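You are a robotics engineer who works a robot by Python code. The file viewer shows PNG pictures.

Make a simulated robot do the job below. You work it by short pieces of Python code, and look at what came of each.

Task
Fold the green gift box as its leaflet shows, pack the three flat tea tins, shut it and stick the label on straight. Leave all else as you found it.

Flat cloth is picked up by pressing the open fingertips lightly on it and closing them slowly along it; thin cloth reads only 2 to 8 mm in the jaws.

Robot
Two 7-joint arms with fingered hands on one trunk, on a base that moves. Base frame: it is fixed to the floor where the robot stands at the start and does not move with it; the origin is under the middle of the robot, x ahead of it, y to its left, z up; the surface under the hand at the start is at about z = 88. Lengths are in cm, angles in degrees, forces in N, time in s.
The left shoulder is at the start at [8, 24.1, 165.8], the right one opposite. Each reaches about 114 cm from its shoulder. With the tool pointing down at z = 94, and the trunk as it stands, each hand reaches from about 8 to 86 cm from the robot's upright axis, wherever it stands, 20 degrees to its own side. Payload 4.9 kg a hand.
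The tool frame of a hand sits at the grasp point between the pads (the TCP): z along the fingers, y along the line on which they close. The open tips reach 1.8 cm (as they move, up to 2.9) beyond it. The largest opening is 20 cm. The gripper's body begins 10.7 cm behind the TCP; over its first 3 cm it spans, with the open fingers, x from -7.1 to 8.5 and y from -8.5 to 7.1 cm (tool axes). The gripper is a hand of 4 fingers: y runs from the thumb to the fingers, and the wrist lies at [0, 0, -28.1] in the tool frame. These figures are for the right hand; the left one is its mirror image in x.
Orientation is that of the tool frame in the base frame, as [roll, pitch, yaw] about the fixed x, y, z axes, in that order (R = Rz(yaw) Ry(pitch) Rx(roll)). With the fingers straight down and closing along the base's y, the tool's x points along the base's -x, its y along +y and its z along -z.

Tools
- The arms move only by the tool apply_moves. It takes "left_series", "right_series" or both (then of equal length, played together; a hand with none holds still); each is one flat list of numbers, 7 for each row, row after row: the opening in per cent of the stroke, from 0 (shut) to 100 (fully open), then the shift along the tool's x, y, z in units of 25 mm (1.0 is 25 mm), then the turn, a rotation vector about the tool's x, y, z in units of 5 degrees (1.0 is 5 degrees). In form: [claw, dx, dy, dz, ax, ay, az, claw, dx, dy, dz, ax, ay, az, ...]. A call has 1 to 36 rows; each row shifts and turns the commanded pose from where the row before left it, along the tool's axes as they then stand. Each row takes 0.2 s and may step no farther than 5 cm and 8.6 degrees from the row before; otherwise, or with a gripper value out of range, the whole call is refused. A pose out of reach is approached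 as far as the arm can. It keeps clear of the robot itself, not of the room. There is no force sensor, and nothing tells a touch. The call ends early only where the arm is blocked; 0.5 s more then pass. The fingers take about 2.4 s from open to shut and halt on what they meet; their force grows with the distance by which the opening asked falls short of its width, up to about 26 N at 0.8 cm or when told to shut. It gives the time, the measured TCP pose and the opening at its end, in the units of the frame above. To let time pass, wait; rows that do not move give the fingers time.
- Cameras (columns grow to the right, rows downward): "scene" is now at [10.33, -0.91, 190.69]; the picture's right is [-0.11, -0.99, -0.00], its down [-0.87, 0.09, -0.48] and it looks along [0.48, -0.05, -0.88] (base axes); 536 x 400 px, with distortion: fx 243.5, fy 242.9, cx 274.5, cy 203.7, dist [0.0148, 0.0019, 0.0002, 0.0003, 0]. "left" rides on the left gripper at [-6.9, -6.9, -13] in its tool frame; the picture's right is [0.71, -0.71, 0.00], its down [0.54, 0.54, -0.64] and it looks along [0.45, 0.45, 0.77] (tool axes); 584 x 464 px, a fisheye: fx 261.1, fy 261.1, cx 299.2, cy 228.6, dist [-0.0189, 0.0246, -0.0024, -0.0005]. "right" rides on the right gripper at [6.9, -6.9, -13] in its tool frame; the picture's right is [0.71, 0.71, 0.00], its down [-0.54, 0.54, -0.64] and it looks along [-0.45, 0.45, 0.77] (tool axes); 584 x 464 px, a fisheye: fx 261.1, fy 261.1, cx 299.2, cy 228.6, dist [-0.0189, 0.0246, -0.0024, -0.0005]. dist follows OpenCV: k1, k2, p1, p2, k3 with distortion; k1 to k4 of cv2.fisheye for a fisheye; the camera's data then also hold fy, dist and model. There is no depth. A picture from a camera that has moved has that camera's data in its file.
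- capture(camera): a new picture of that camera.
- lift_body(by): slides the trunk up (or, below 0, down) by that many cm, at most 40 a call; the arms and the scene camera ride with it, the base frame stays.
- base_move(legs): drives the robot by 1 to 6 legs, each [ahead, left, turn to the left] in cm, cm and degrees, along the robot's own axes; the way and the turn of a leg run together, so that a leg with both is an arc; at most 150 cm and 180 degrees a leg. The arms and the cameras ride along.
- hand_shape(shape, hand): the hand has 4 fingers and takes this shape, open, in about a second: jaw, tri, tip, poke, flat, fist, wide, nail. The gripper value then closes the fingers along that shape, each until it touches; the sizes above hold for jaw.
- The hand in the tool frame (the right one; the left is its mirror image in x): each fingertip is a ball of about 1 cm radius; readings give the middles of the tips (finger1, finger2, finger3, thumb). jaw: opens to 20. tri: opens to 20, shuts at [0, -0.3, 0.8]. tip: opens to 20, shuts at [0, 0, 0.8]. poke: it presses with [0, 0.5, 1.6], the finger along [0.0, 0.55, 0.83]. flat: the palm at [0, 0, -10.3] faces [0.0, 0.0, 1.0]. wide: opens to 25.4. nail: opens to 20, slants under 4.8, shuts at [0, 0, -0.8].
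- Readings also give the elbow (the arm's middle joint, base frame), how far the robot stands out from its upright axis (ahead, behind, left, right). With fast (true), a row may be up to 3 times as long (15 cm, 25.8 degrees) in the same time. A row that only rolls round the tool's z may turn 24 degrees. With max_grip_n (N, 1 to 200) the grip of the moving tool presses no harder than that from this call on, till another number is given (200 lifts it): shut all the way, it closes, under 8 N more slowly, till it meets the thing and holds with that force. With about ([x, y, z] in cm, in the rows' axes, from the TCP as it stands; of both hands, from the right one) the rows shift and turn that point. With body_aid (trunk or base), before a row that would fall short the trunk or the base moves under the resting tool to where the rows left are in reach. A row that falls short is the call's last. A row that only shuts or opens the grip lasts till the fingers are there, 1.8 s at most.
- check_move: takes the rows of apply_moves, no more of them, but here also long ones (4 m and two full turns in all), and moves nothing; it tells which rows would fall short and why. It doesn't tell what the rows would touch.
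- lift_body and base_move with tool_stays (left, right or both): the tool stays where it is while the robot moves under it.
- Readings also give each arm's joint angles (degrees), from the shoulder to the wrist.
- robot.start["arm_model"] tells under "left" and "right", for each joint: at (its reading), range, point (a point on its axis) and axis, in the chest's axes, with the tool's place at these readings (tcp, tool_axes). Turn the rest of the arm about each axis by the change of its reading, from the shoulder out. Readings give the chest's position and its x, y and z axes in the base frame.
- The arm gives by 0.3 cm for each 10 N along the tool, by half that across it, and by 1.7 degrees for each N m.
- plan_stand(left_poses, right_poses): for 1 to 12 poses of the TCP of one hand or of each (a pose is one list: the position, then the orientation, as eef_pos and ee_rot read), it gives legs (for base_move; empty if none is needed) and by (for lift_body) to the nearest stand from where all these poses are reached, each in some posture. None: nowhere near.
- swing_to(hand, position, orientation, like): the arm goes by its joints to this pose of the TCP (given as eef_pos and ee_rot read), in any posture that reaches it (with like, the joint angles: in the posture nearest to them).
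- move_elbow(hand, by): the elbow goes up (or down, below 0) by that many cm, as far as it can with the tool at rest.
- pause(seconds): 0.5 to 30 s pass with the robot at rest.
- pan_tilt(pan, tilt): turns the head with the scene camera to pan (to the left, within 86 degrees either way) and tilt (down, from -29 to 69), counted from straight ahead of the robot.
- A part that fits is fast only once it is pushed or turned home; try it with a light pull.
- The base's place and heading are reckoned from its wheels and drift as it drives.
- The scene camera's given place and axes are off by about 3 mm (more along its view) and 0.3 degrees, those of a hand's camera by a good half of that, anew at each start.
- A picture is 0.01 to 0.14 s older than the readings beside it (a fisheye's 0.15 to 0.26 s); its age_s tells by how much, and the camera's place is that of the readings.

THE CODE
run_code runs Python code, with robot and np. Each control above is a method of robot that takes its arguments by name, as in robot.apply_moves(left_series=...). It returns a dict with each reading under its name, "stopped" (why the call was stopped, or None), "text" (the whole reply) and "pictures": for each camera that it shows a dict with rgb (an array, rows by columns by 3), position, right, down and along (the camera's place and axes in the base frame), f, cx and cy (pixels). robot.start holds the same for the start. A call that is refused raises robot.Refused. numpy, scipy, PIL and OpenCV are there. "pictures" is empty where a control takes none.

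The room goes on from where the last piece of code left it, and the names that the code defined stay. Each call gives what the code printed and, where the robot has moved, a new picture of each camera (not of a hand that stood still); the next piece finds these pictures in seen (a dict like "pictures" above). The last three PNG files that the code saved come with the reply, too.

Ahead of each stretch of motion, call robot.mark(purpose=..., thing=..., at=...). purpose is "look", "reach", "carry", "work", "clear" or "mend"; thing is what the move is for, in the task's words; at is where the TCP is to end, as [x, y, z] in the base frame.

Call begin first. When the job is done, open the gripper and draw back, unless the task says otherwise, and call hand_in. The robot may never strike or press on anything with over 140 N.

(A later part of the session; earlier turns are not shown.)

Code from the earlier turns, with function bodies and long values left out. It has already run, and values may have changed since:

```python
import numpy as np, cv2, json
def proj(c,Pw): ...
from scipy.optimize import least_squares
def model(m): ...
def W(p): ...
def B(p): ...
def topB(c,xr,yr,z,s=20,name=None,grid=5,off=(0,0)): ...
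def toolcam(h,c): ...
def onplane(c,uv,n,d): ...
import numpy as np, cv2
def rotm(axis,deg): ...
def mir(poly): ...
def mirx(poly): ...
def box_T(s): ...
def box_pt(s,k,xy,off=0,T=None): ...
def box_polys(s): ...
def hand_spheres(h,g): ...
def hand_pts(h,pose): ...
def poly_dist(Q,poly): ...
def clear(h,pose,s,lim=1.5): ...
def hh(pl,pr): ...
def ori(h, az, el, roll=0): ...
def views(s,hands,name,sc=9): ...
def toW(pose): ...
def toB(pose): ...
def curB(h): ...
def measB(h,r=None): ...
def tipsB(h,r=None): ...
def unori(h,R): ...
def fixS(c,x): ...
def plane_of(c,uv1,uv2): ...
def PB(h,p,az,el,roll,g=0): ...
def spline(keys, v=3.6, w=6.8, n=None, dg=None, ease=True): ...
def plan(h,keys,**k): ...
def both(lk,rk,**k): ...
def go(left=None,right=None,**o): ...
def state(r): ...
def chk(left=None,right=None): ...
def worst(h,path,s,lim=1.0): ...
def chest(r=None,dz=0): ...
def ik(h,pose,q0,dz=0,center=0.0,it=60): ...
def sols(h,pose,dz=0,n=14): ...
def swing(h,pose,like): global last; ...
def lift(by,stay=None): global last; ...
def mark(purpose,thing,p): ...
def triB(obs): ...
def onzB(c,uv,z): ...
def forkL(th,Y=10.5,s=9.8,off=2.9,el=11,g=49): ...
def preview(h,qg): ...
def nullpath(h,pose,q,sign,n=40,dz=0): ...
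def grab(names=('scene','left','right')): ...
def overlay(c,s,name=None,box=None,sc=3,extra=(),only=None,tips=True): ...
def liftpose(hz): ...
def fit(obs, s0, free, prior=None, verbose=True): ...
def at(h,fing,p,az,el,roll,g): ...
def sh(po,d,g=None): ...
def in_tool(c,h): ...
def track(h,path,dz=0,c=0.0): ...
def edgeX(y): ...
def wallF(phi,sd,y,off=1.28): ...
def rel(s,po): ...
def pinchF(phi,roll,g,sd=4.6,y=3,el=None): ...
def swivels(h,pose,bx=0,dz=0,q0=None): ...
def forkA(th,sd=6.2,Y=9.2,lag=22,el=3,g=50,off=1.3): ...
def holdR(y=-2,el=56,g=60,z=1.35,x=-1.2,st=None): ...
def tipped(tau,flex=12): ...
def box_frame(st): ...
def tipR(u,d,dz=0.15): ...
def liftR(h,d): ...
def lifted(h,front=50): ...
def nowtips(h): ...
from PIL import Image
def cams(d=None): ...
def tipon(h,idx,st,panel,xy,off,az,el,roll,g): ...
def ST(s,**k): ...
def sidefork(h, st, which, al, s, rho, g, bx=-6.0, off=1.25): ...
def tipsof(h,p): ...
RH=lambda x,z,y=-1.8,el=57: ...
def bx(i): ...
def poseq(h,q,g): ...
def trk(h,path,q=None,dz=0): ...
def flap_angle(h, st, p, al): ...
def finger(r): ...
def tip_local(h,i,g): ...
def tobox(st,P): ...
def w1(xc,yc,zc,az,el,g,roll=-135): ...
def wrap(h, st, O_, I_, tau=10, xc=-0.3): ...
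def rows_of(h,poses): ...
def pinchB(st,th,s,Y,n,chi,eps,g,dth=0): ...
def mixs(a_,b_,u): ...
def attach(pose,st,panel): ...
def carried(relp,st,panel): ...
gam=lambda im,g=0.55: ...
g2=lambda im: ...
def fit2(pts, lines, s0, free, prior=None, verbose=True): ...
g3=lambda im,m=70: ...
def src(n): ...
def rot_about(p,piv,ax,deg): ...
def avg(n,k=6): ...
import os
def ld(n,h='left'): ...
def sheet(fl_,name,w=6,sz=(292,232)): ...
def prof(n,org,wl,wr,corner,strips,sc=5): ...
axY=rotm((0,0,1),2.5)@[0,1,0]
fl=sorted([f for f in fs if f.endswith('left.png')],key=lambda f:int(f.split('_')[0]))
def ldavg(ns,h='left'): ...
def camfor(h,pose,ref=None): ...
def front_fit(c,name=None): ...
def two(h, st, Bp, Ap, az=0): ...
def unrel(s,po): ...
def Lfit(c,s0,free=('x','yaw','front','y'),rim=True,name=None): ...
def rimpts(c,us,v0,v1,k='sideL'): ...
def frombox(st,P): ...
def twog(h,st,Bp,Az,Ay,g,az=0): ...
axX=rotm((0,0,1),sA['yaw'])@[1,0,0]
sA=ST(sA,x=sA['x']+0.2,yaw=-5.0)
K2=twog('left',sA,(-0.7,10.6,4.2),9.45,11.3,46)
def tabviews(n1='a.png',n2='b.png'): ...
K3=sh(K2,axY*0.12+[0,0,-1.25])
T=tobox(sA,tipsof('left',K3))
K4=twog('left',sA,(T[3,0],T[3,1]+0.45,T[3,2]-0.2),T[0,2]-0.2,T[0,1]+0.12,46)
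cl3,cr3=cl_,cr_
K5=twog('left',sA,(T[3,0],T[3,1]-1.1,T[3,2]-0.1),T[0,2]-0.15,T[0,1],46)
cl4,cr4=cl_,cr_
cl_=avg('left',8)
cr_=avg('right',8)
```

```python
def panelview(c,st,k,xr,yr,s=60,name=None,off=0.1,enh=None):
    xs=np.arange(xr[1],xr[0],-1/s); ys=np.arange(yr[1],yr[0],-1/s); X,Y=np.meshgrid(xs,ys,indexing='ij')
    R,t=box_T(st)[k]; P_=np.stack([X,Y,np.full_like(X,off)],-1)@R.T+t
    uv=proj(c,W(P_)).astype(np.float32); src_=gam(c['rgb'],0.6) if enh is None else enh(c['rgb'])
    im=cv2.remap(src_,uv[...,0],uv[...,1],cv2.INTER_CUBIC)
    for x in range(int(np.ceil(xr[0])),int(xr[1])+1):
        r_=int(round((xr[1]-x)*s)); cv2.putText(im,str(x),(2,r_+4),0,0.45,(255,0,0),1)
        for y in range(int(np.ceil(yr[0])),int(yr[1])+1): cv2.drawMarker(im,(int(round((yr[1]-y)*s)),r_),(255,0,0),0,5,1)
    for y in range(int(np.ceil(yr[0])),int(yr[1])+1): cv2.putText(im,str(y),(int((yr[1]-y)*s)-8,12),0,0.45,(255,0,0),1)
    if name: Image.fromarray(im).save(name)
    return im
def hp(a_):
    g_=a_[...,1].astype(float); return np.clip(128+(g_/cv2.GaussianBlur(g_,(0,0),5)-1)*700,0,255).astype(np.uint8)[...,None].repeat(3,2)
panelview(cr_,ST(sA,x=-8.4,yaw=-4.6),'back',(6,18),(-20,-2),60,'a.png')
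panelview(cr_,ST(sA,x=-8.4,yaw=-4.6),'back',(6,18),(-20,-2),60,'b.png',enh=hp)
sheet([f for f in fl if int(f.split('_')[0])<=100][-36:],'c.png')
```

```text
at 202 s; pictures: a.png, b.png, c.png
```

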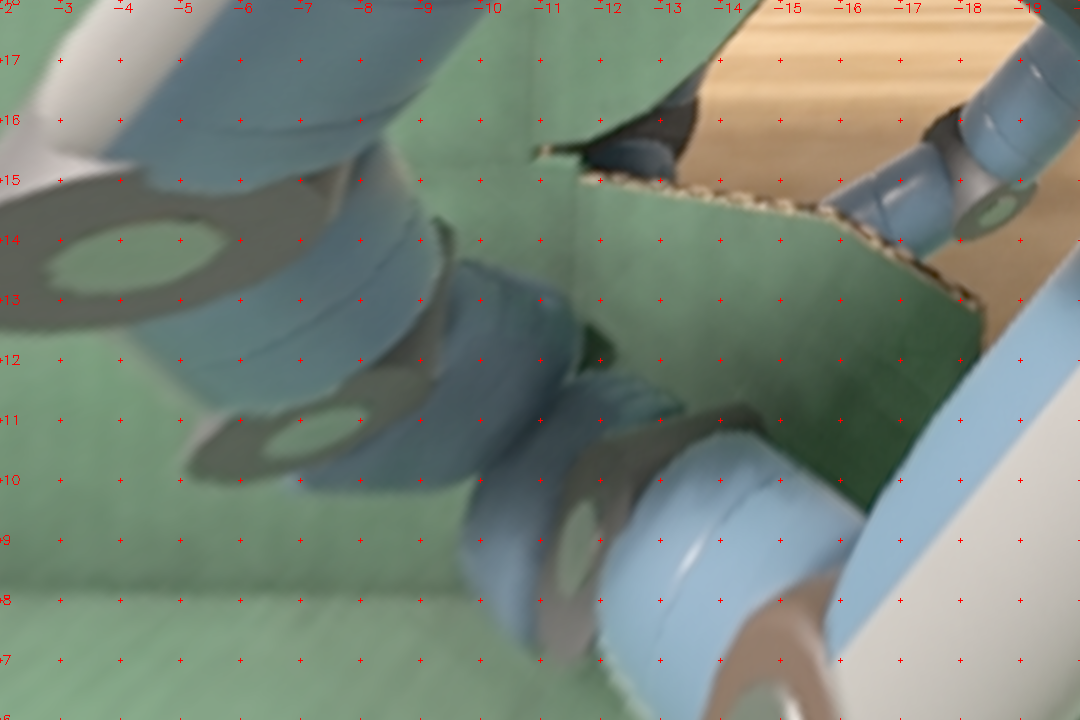

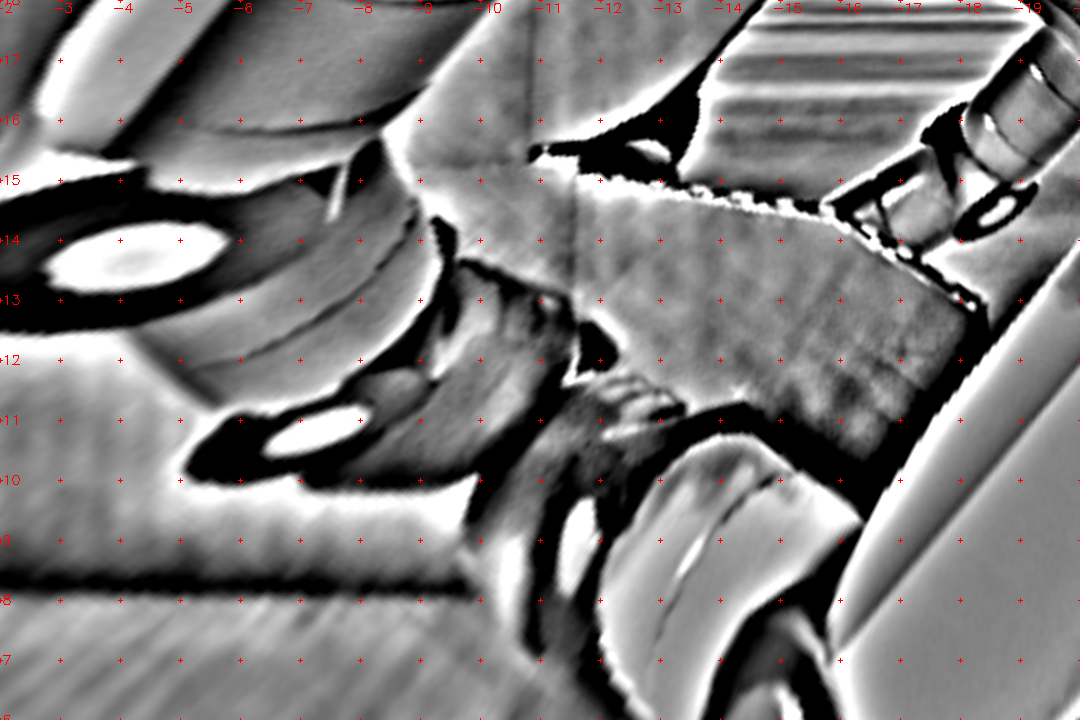

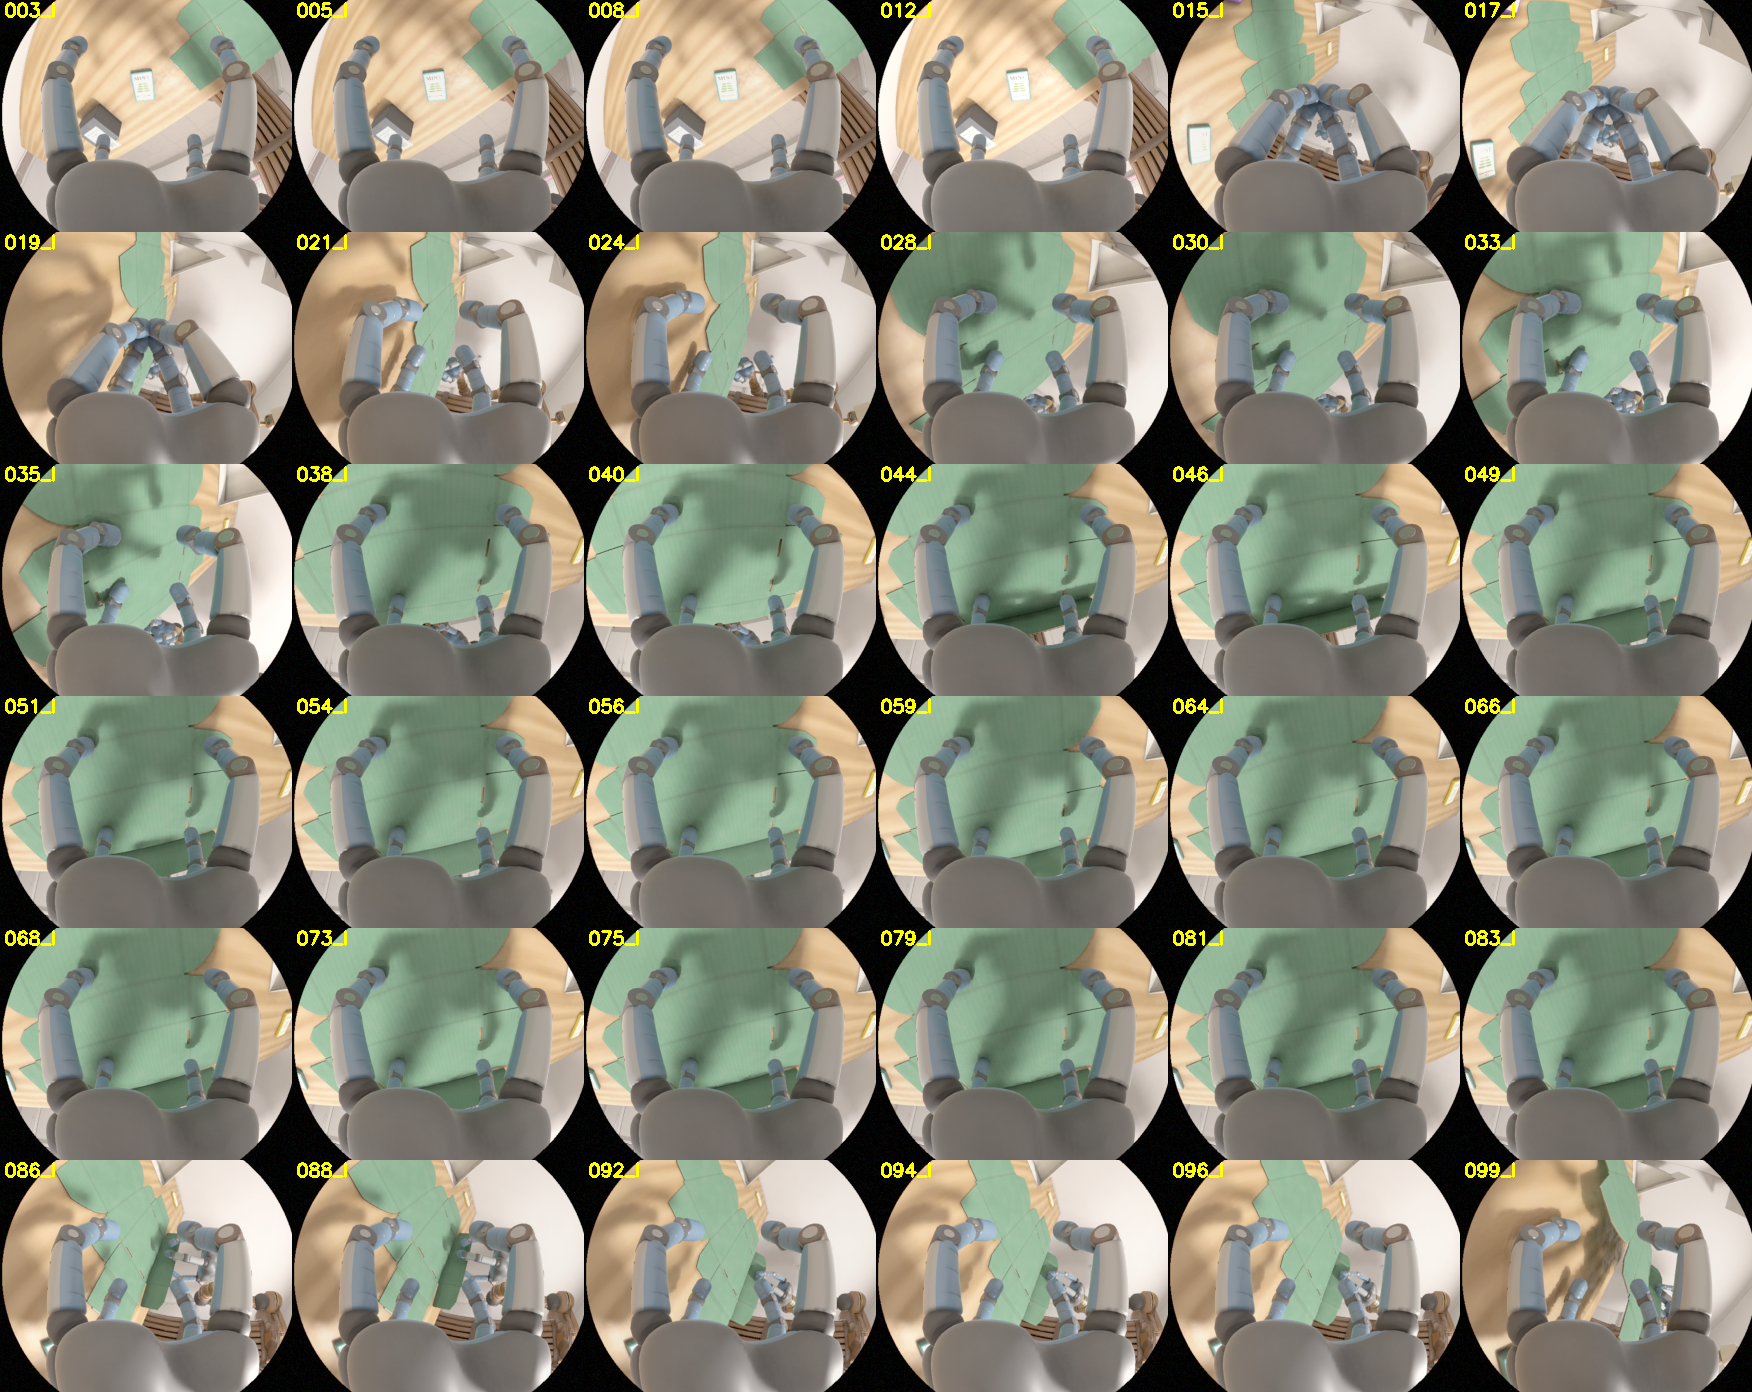

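```python
K6=twog('left',sA,(-0.7,9.9,4.0),9.3,11.3,46)
K7=twog('left',sA,(-0.7,10.62,4.2),9.45,12.05,46)
print(clear('left',K7,ST(sA,rimL=90,inL=90,y=sA['y']+0.4),0.8))
mark('work','left inner wall of the green gift box (press its tabs home)',K7[0])
r=go(left=plan('left',[K6,K7],n=6)+[K7])
cl_=avg('left',6); cr_=avg('right',6); print(tobox(sA,tipsB('left')).round(2))
tabviews()
im=overlay(dict(cl_,rgb=gam(cl_['rgb'])),None,None,(170,90,370,230),7,extra=[[t,t-[0,0,2]] for t in tipsB('left')[[0]]]+[[tipsB('left')[0]-[0,0,1.7]+axX*3,tipsB('left')[0]-[0,0,1.7]-axX*8]]); Image.fromarray(im).save('c.png')
```

```text
{'front': (0.67, 46), 'earBL': (0.79, 55), 'earFL': (0.35, 55), 'sideL': (0.6, 55), 'rimL': (0.72, 41), 'inL': (-0.05, 55)}
t 203.6 stopped None chest z 160.86
left [-5.73 11.87  6.68] [-5.1 47.2 79.6] gap 9.06 err [ 0.04  0.07 -0.25] 0.4 elbow [-61.  34.  28.] q [-41.0, -12.5, 13.3, 106.7, -16.8, -55.9, 85.0]
right [ -1.26 -15.15   4.41] [ 81.2  48.4 -93. ] gap 3.05 err [-0.07  0.09  0.13] 2.1 elbow [-43. -19.  31.] q [-10.5, 16.2, 33.0, 74.6, 32.0, -97.6, -59.4]
[[ 4.97 12.32  9.13]
 [ 4.02 19.87  8.17]
 [-1.68 18.29  2.99]
 [-0.59 10.75  3.87]]
at 204 s; pictures: scene, left, a.png, b.png, c.png
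```

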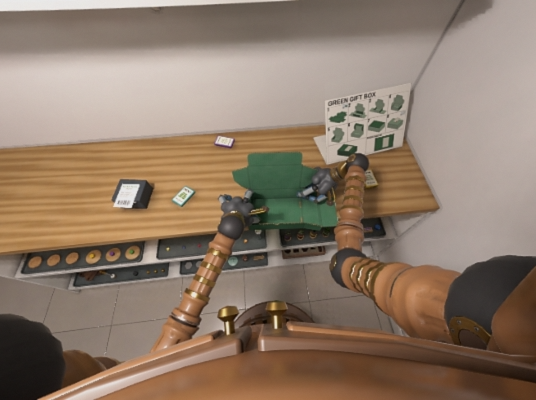

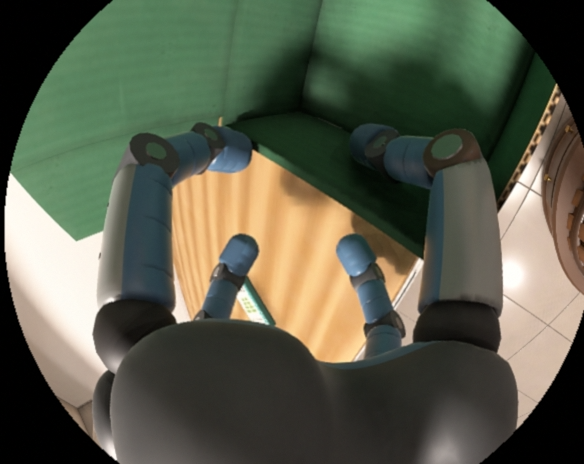

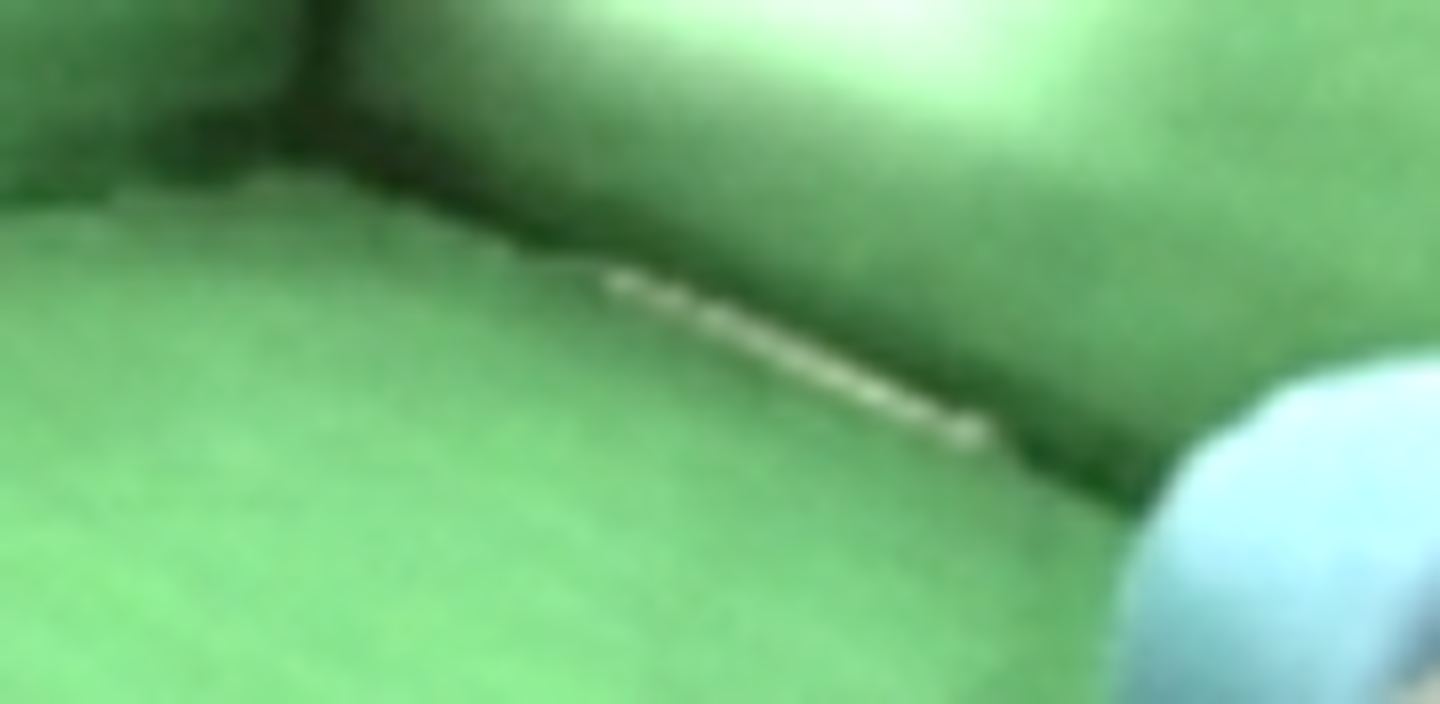

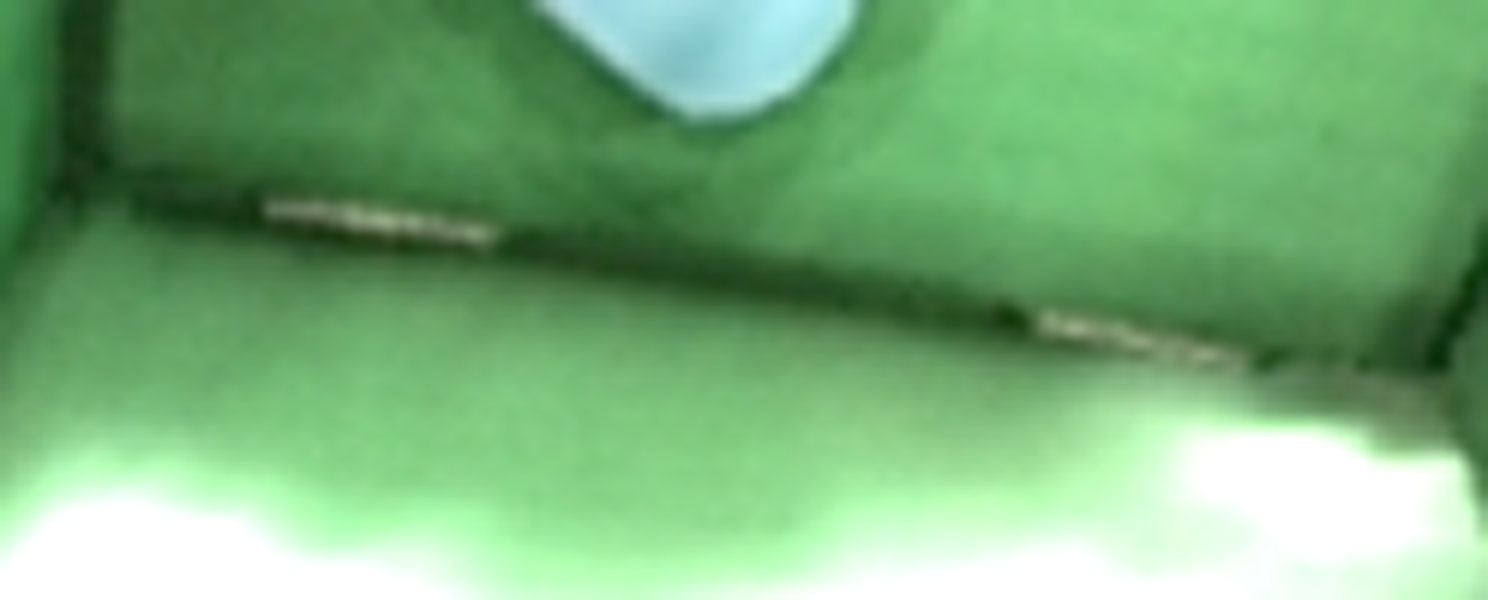

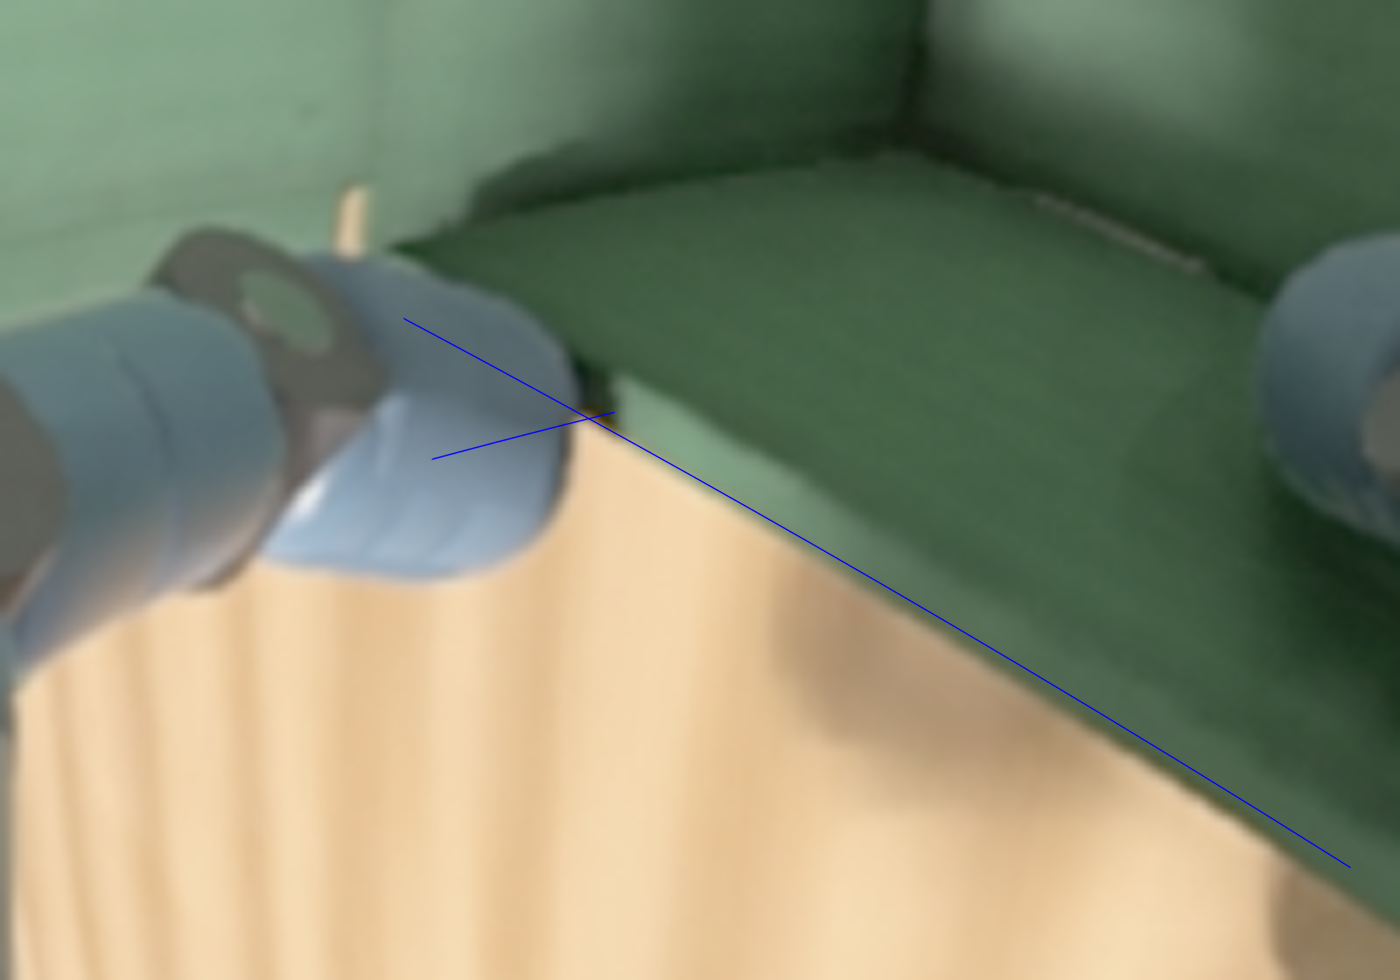

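```python
K8=twog('left',sA,(-0.7,11.0,4.1),9.35,11.75,46)
K9=twog('left',sA,(-0.7,10.95,2.9),8.1,11.68,46)
mark('work','left inner wall of the green gift box (press its tabs home)',K9[0])
r=go(left=plan('left',[K8],n=2)+[K8]+spline([K8,K9],n=5)+[K9])
cl_=avg('left',6); cr_=avg('right',6); print(tobox(sA,tipsB('left')).round(2))
tabviews()
im=overlay(dict(cl_,rgb=gam(cl_['rgb'])),None,None,(170,90,370,230),7,extra=[[t,t-[0,0,2]] for t in tipsB('left')[[0]]]+[[tipsB('left')[0]-[0,0,1.0]+axX*3,tipsB('left')[0]-[0,0,1.0]-axX*8]]); Image.fromarray(im).save('c.png')
```

```text
t 205.9 stopped None chest z 160.78
left [-5.49 11.69  6.1 ] [-5.9 47.8 83.8] gap 9.06 err [-0.07 -0.11  0.24] 1.2 elbow [-61.  34.  28.] q [-41.4, -11.7, 14.1, 105.4, -15.8, -55.5, 79.6]
right [ -1.26 -15.21   4.43] [ 81.2  48.2 -93. ] gap 3.03 err [-0.06  0.04  0.15] 2.3 elbow [-43. -19.  31.] q [-10.5, 16.3, 33.0, 74.5, 32.0, -97.5, -59.4]
[[ 5.1  11.59  8.56]
 [ 4.6  19.43  7.78]
 [-1.24 18.5   2.59]
 [-0.64 10.89  3.21]]
at 206 s; pictures: scene, left, a.png, b.png, c.png
```

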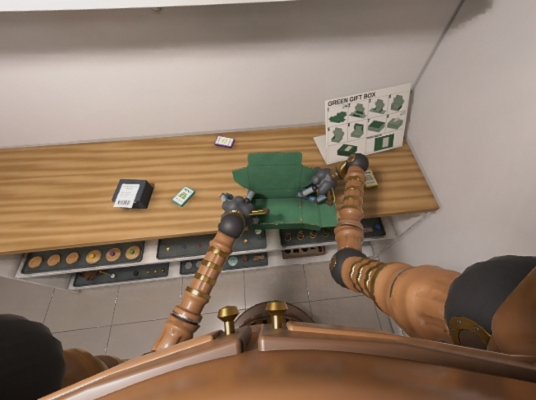

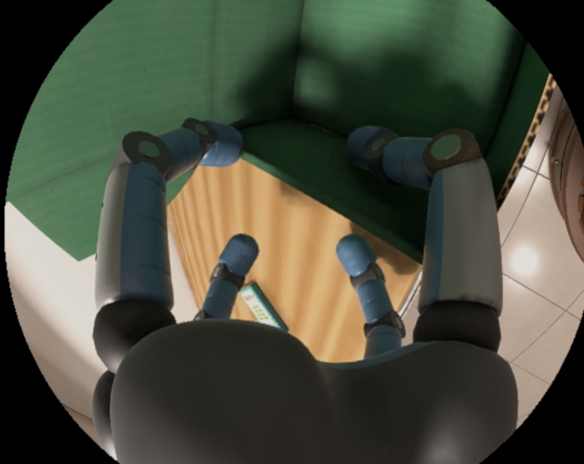

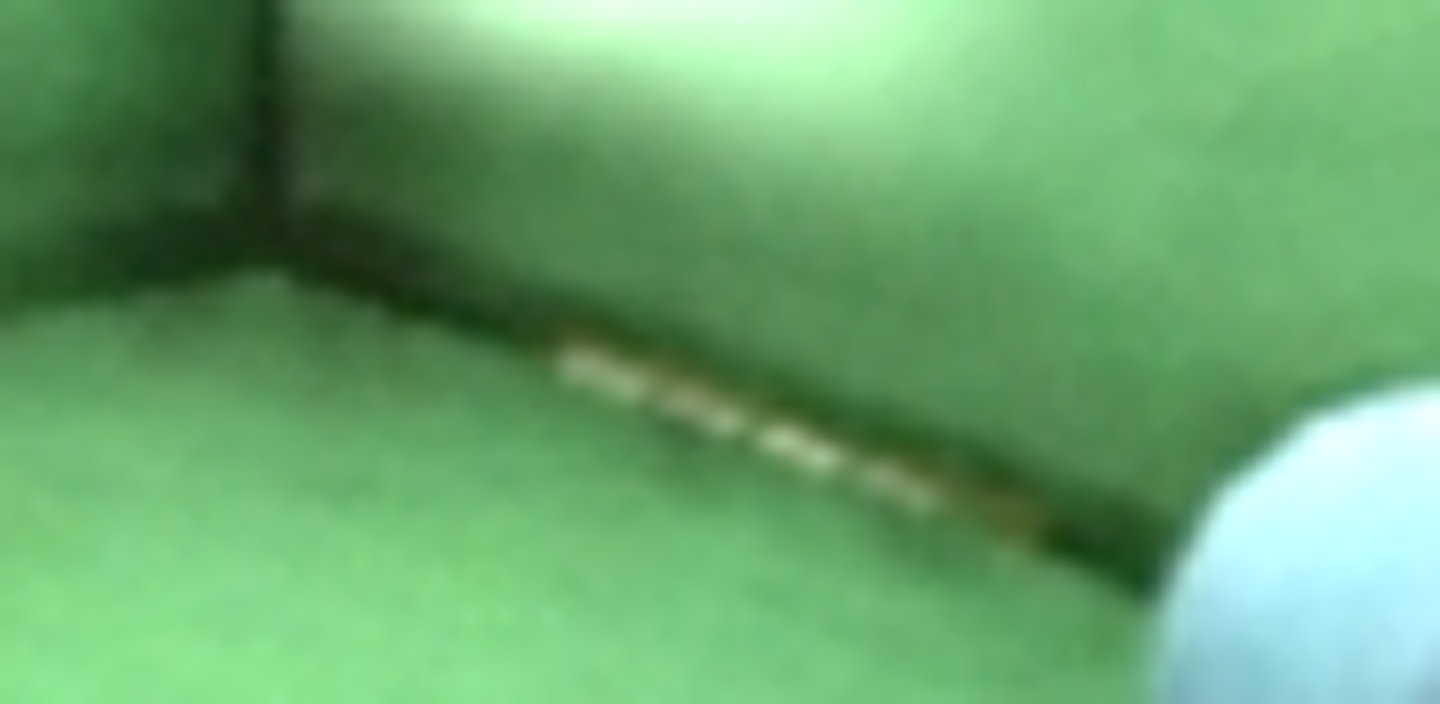

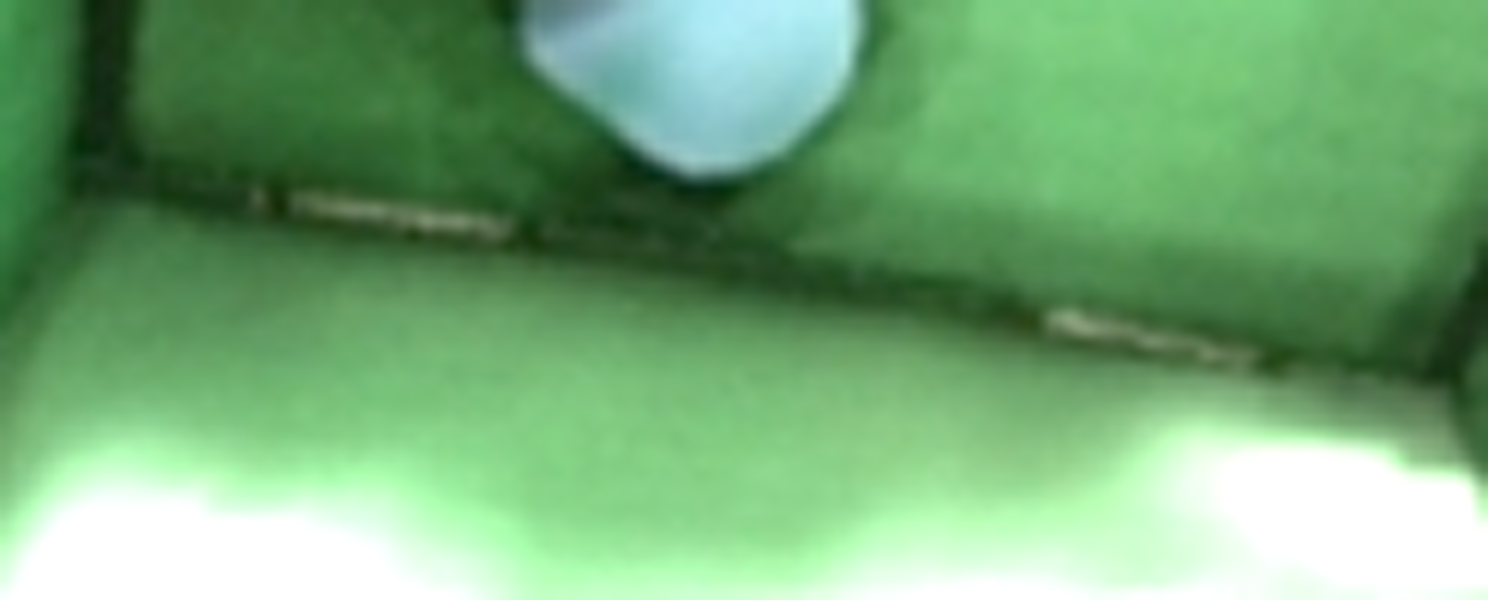

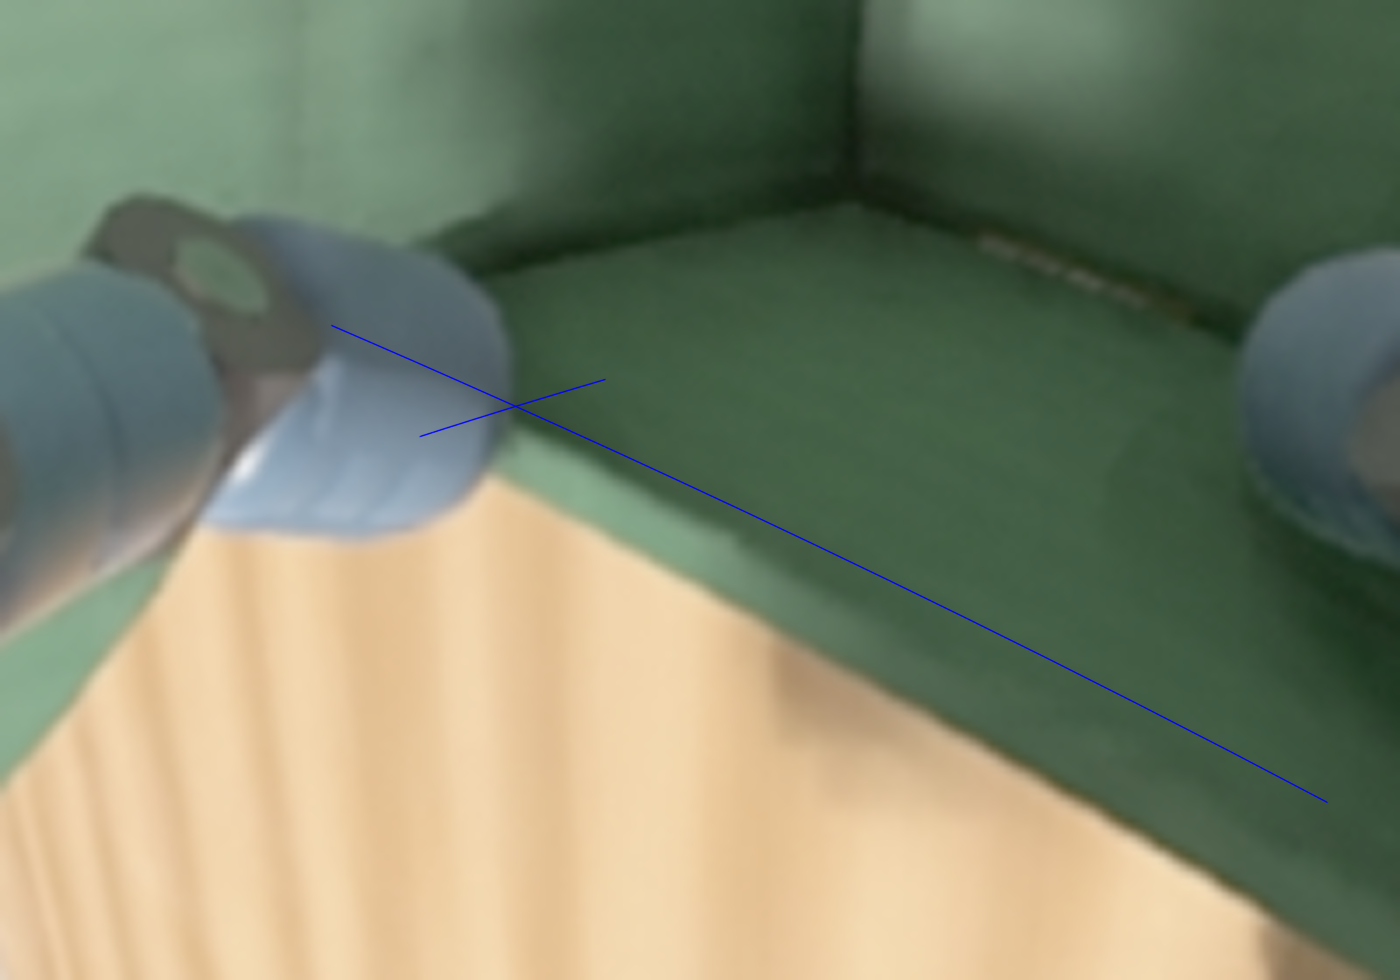

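```python
from scipy.ndimage import map_coordinates, gaussian_filter
def edge_snap(c,P0,P1,n=8,rad=5,mode='step',sign=0,ch=1):
    im=gaussian_filter(np.log(c['rgb'][...,ch].astype(float)+3),0.6); Q=proj(c,W(np.linspace(P0,P1,n))); out=[]
    for i,q in enumerate(Q):
        e=Q[min(i+1,n-1)]-Q[max(i-1,0)]; e/=np.linalg.norm(e); nn=np.array([-e[1],e[0]]); t=np.arange(-rad,rad+.01,0.1)
        pr=np.mean([map_coordinates(im,(q+e*k+t[:,None]*nn)[:,::-1].T,order=3) for k in(-2,-1,0,1,2)],0)
        d=np.gradient(pr); v=abs(d) if sign==0 else d*sign
        if mode=='dark': v=np.gradient(np.gradient(gaussian_filter(pr,4)))
        out.append(q+t[v.argmax()]*nn)
    return np.array(out)
def flapfit(c,st,dy=0.4,name=None):
    f=lambda p:frombox(st,p)
    E1=edge_snap(c,f([7.06,11.15+dy,1.2]),f([7.25,11.3+dy,5.0]),7,6,sign=-1); E2=edge_snap(c,f([6.6,11.1+dy,0.6]),f([5.9,11.1+dy,0.6]),3,5,sign=1)
    E3=edge_snap(c,f([3,12.1+dy,7.5]),f([-3,12.1+dy,7.5]),7,9,ch=0); E4=edge_snap(c,f([7.6,1,0.2]),f([7.6,10,0.2]),7,6,mode='dark')
    def ld_(uv,P0,P1):
        Q=proj(c,W(np.linspace(P0,P1,60))); i=min(np.linalg.norm(Q-uv,axis=1).argmin(),58); e=Q[i+1]-Q[i]; e/=np.linalg.norm(e); d=uv-Q[i]; return e[0]*d[1]-e[1]*d[0]
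    def res(x):
        X0,yaw,Yb,h,ln,Yr=x; s=ST(st,x=st['x']+X0,yaw=st['yaw']+yaw); g=lambda p:frombox(s,p); u=np.array([0,np.sin(np.radians(ln)),np.cos(np.radians(ln))])
        b=np.array([7.03,Yb,0.2+h]); t=b+7.05*u+[0.37,0,0]
        return np.r_[[ld_(q,g(b),g(t)) for q in E1],[ld_(q,g(b),g(b-[5,0,0])) for q in E2],[ld_(q,g([7,Yr,7.5]),g([-7,Yr,7.5])) for q in E3],[ld_(q,g([7.5,-3,0.2]),g([7.5,12,0.2])) for q in E4]]
    r=least_squares(res,[0,0,11.5,0.4,0,12.4],loss='soft_l1'); print('dx,dyaw,Yb,h,lean,Yr',r.x.round(2),'Yr-Yb',(r.x[5]-r.x[2]).round(2),'rms',np.sqrt((r.fun**2).mean()).round(2))
    if name:
        im=overlay(dict(c,rgb=gam(c['rgb'])),None,None,(220,20,420,240),5)
        for q in np.vstack([E1,E2,E3,E4]): cv2.circle(im,tuple(((q-[220,20]+.5)*5-.5).round().astype(int)),2,(255,0,0),-1)
        Image.fromarray(im).save(name)
flapfit(cl3,sA,0.15); flapfit(cl4,sA,0.3); flapfit(cl_,sA,0.4,'a.png')
```

```text
dx,dyaw,Yb,h,lean,Yr [ 0.61 -0.78 11.28  0.2   0.65 12.1 ] Yr-Yb 0.82 rms 1.0
dx,dyaw,Yb,h,lean,Yr [ 0.58 -0.86 11.43  0.2   0.58 12.19] Yr-Yb 0.76 rms 2.25
dx,dyaw,Yb,h,lean,Yr [ 0.57 -1.12 11.62  0.19  0.43 12.41] Yr-Yb 0.8 rms 2.23
at 206 s; pictures: a.png
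```

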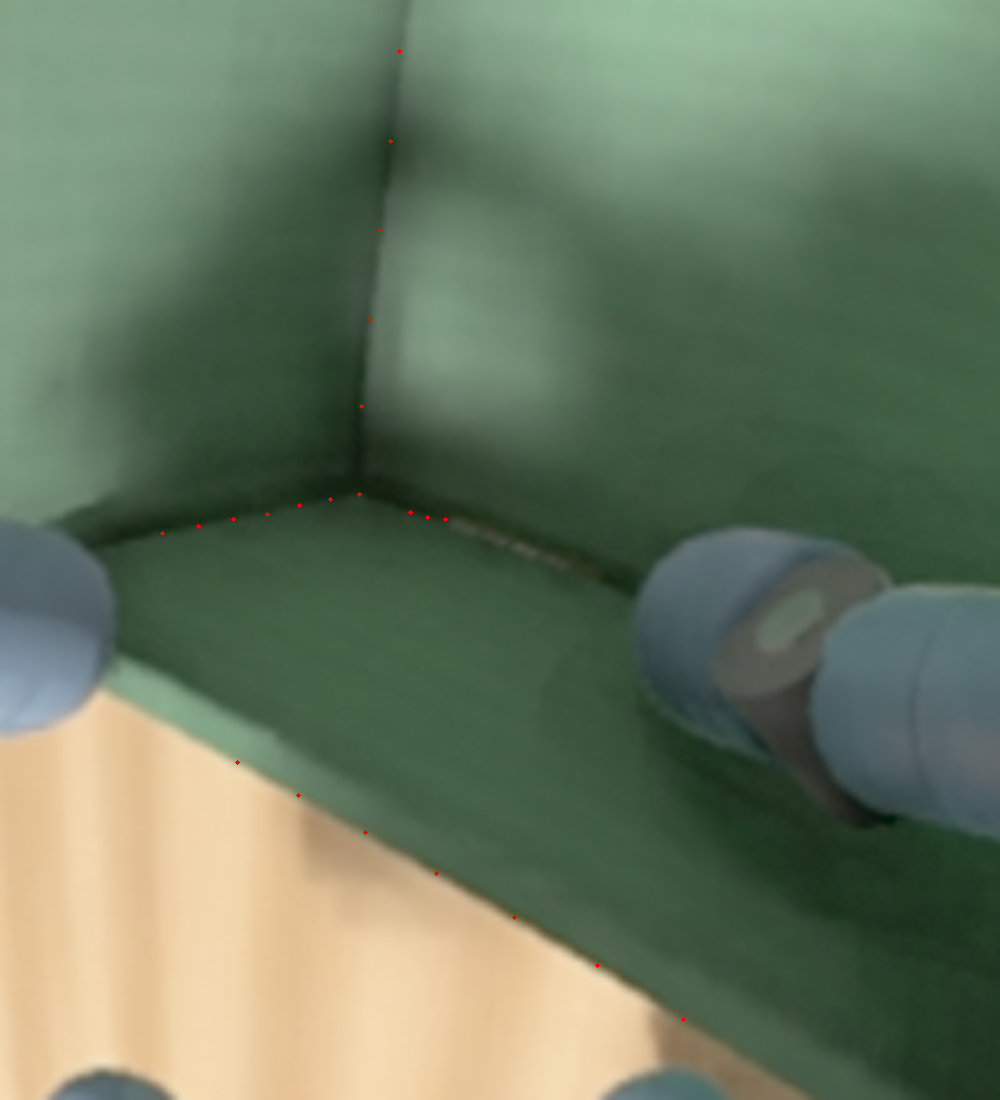

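```python
s_=src('flapfit').replace("f([7.6,10,0.2]),7,6","f([7.6,9,0.2]),7,7").replace("f([7.6,1,0.2])","f([7.9,1,0.2])").replace("f([7.6,9,0.2])","f([7.95,9.3,0.2])").replace("loss='soft_l1')","x_scale=1,diff_step=None)").replace("print('dx","print(r.fun.round(1)); print('dx")
exec(s_)
flapfit(cl3,sA,0.15); flapfit(cl4,sA,0.3); flapfit(cl_,sA,0.4,'a.png')
print(tobox(sA,B(cl_['position'])))
```

```text
[ 0.1  0.1 -0.1 -0.2 -0.   0.2 -0.1  0.5  0.3 -0.8  0.4  0.2  0.3 -0.2
 -0.2 -0.4 -0.  -1.   0.3  0.4 -0.3  0.2  0.3  0.2]
dx,dyaw,Yb,h,lean,Yr [ 0.69 -0.92 11.34  0.05  0.65 12.09] Yr-Yb 0.75 rms 0.36
[-0.   0.   0.  -0.1  0.1  0.2 -0.2  0.2  0.1 -0.3  1.7  1.3  0.7  0.
 -0.6 -1.3 -1.2 -6.7  2.6  2.  -0.1  1.1  0.8  0.5]
dx,dyaw,Yb,h,lean,Yr [ 3.200e-01 -2.550e+00  1.171e+01  1.000e-02  6.800e-01  1.219e+01] Yr-Yb 0.48 rms 1.67
[ 0.   0.1  0.1 -0.4 -0.   0.   0.1  0.5  0.2 -0.7  1.6  1.2  0.7  0.1
 -0.5 -1.2 -1.4 -6.7  2.3  1.7  1.2  0.9  0.6  0.3]
dx,dyaw,Yb,h,lean,Yr [ 0.31 -3.01 11.94 -0.09  0.54 12.41] Yr-Yb 0.46 rms 1.64
[-6.68060756  5.61634833 16.46      ]
at 206 s; pictures: a.png
```

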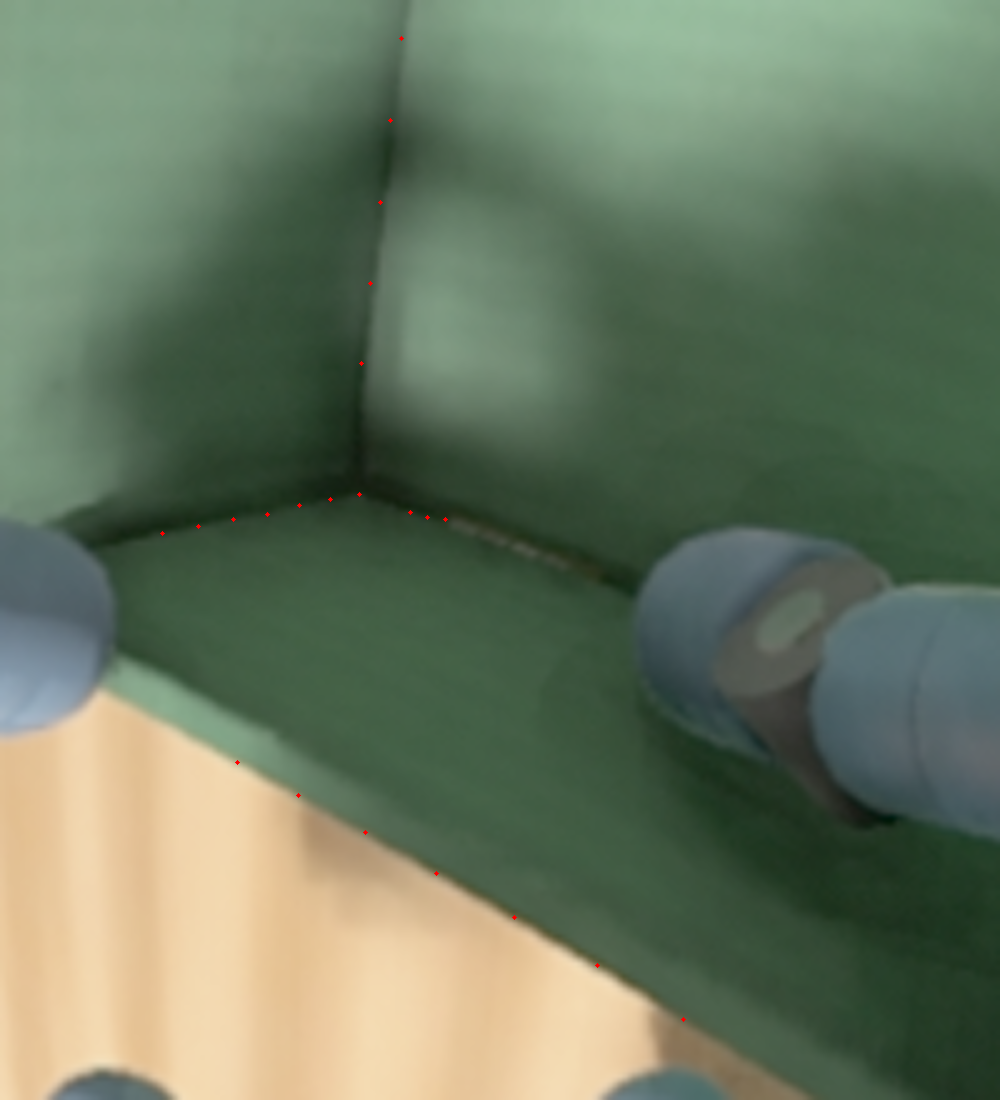

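```python
s=ST(sA,x=sA['x']+0.69,yaw=sA['yaw']-0.92); g=lambda p:frombox(s,p)
ex=[[g([7.5,5,0.2]),g([7.5,11.9,0.2])],[g([7.03,11.34,0.25]),g([7.4,11.42,7.3])],[g([7.03,11.34,0.25]),g([1,11.34,0.25])]]
im=overlay(dict(cl3,rgb=g3(cl3['rgb'],50)),None,None,(250,90,350,150),14,extra=ex); Image.fromarray(im).save('a.png')
print(tobox(s,B(cl3['position'])), proj(cl3,W(g([7.03,11.34,0.25]))),proj(cl3,W(g([7.5,11.34,0.2]))))
```

```text
[-7.47337212  5.06637291 16.38      ] [293.54958095 119.56913284] [289.98069835 118.13077167]
at 206 s; pictures: a.png
```

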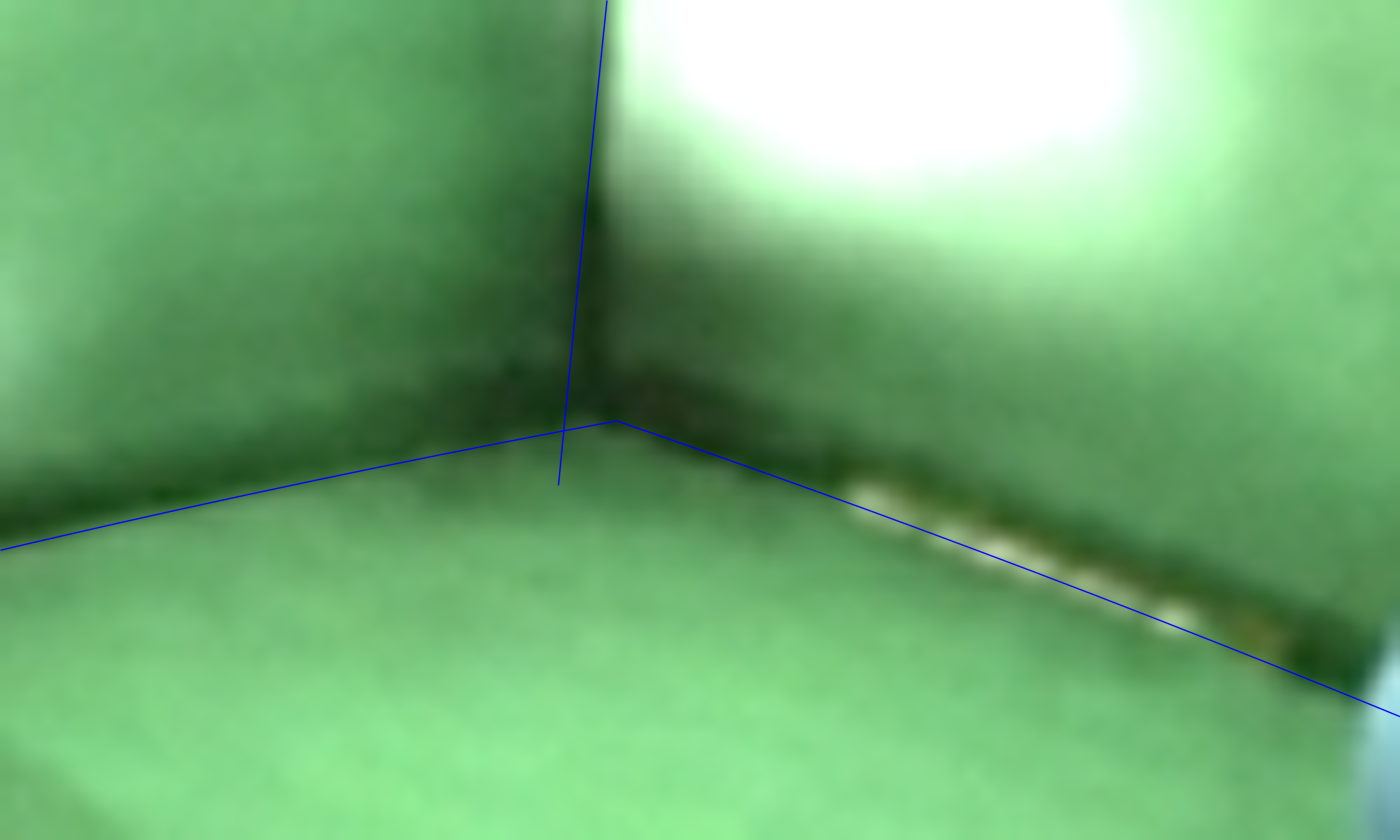

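```python
fs=sorted(os.listdir('pics'))
def groups(h,n0):
    out=[]
    for f in sorted([f for f in fs if f.endswith(h+'.png')],key=lambda f:int(f.split('_')[0])):
        n=int(f.split('_')[0])
        if n<n0: continue
        p=np.array(json.load(open(f'pics/{n}_{h}.json'))['position'])
        if out and np.linalg.norm(out[-1][0]-p)<0.011 and n-out[-1][1][-1]<=3: out[-1][1].append(n)
        else: out.append([p,[n]])
    return [o[1] for o in out if len(o[1])>=4]
GL=groups('left',465); GR=groups('right',465); print([(g_[0],g_[-1]) for g_ in GL],[(g_[0],g_[-1]) for g_ in GR])
def strip(c,P,rad=(22,10)):
    u,v=proj(c,W(P)).round().astype(int); a_=c['rgb'][v-rad[1]:v+rad[1]+1,u-rad[0]:u+rad[0]+1]
    w=a_[...,0]-0.62*a_[...,1]; w=w-cv2.medianBlur(w.astype(np.float32),5); w=np.clip(w-0.3*w.max(),0,None)
    yy,xx=np.mgrid[:w.shape[0],:w.shape[1]]; return np.array([u-rad[0]+(w*xx).sum()/w.sum(),v-rad[1]+(w*yy).sum()/w.sum()]),w
til=[]
for gl in GL:
    gr=min(GR,key=lambda g_:abs(g_[0]-gl[-1])); a_,b_=ldavg(gl),ldavg(gr,'right')
    P=frombox(sA,[4.4,10.7,0.3]); uL,wL=strip(a_,P,(20,18)); uR,wR=strip(b_,P,(8,16))
    p,e=triB([(a_,uL),(b_,uR)]); print(gl[0],gr[0],uL.round(1),uR.round(1),tobox(sA,p).round(2),np.round(e,2))
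    til.append(np.hstack([cv2.resize((255*w/w.max()).astype(np.uint8),(w.shape[1]*4,148),interpolation=0) for w in(wL,wR)]))
Image.fromarray(np.hstack(til)).save('a.png')
```

```text
[(471, 474), (476, 479), (484, 494), (506, 513), (524, 531), (542, 549), (560, 567), (578, 583), (592, 597)] [(465, 470), (480, 484), (495, 504), (514, 522), (532, 540), (550, 558), (568, 576), (584, 590), (598, 604)]
471 480 [226.5 159.1] [412.1  97.6] [4.21 9.56 0.74] [0.37 0.37]
476 480 [329.5 118.8] [412.1  97.6] [4.04 9.6  0.77] [0.23 0.23]
484 495 [329.5 118.8] [412.1  97.7] [4.05 9.6  0.76] [0.23 0.23]
506 514 [330.6 126.7] [415.5  96.6] [ 4.05 11.2   0.49] [0.21 0.21]
524 532 [322.9 129.7] [416.   95.4] [ 3.92 10.95  0.85] [0.34 0.34]
542 550 [326.7 129.3] [415.8  96.5] [ 3.99 11.21  0.64] [0.19 0.19]
560 568 [327.1 123. ] [412.1  98.2] [4.06 9.82 0.78] [0.16 0.16]
578 584 [332.1 123.9] [414.7  95. ] [ 3.88 11.01  0.58] [0.24 0.24]
592 598 [320.7 127.9] [415.9  95.8] [ 4.07 11.27  0.71] [0.41 0.41]
at 206 s; pictures: none, as the robot has not moved
```

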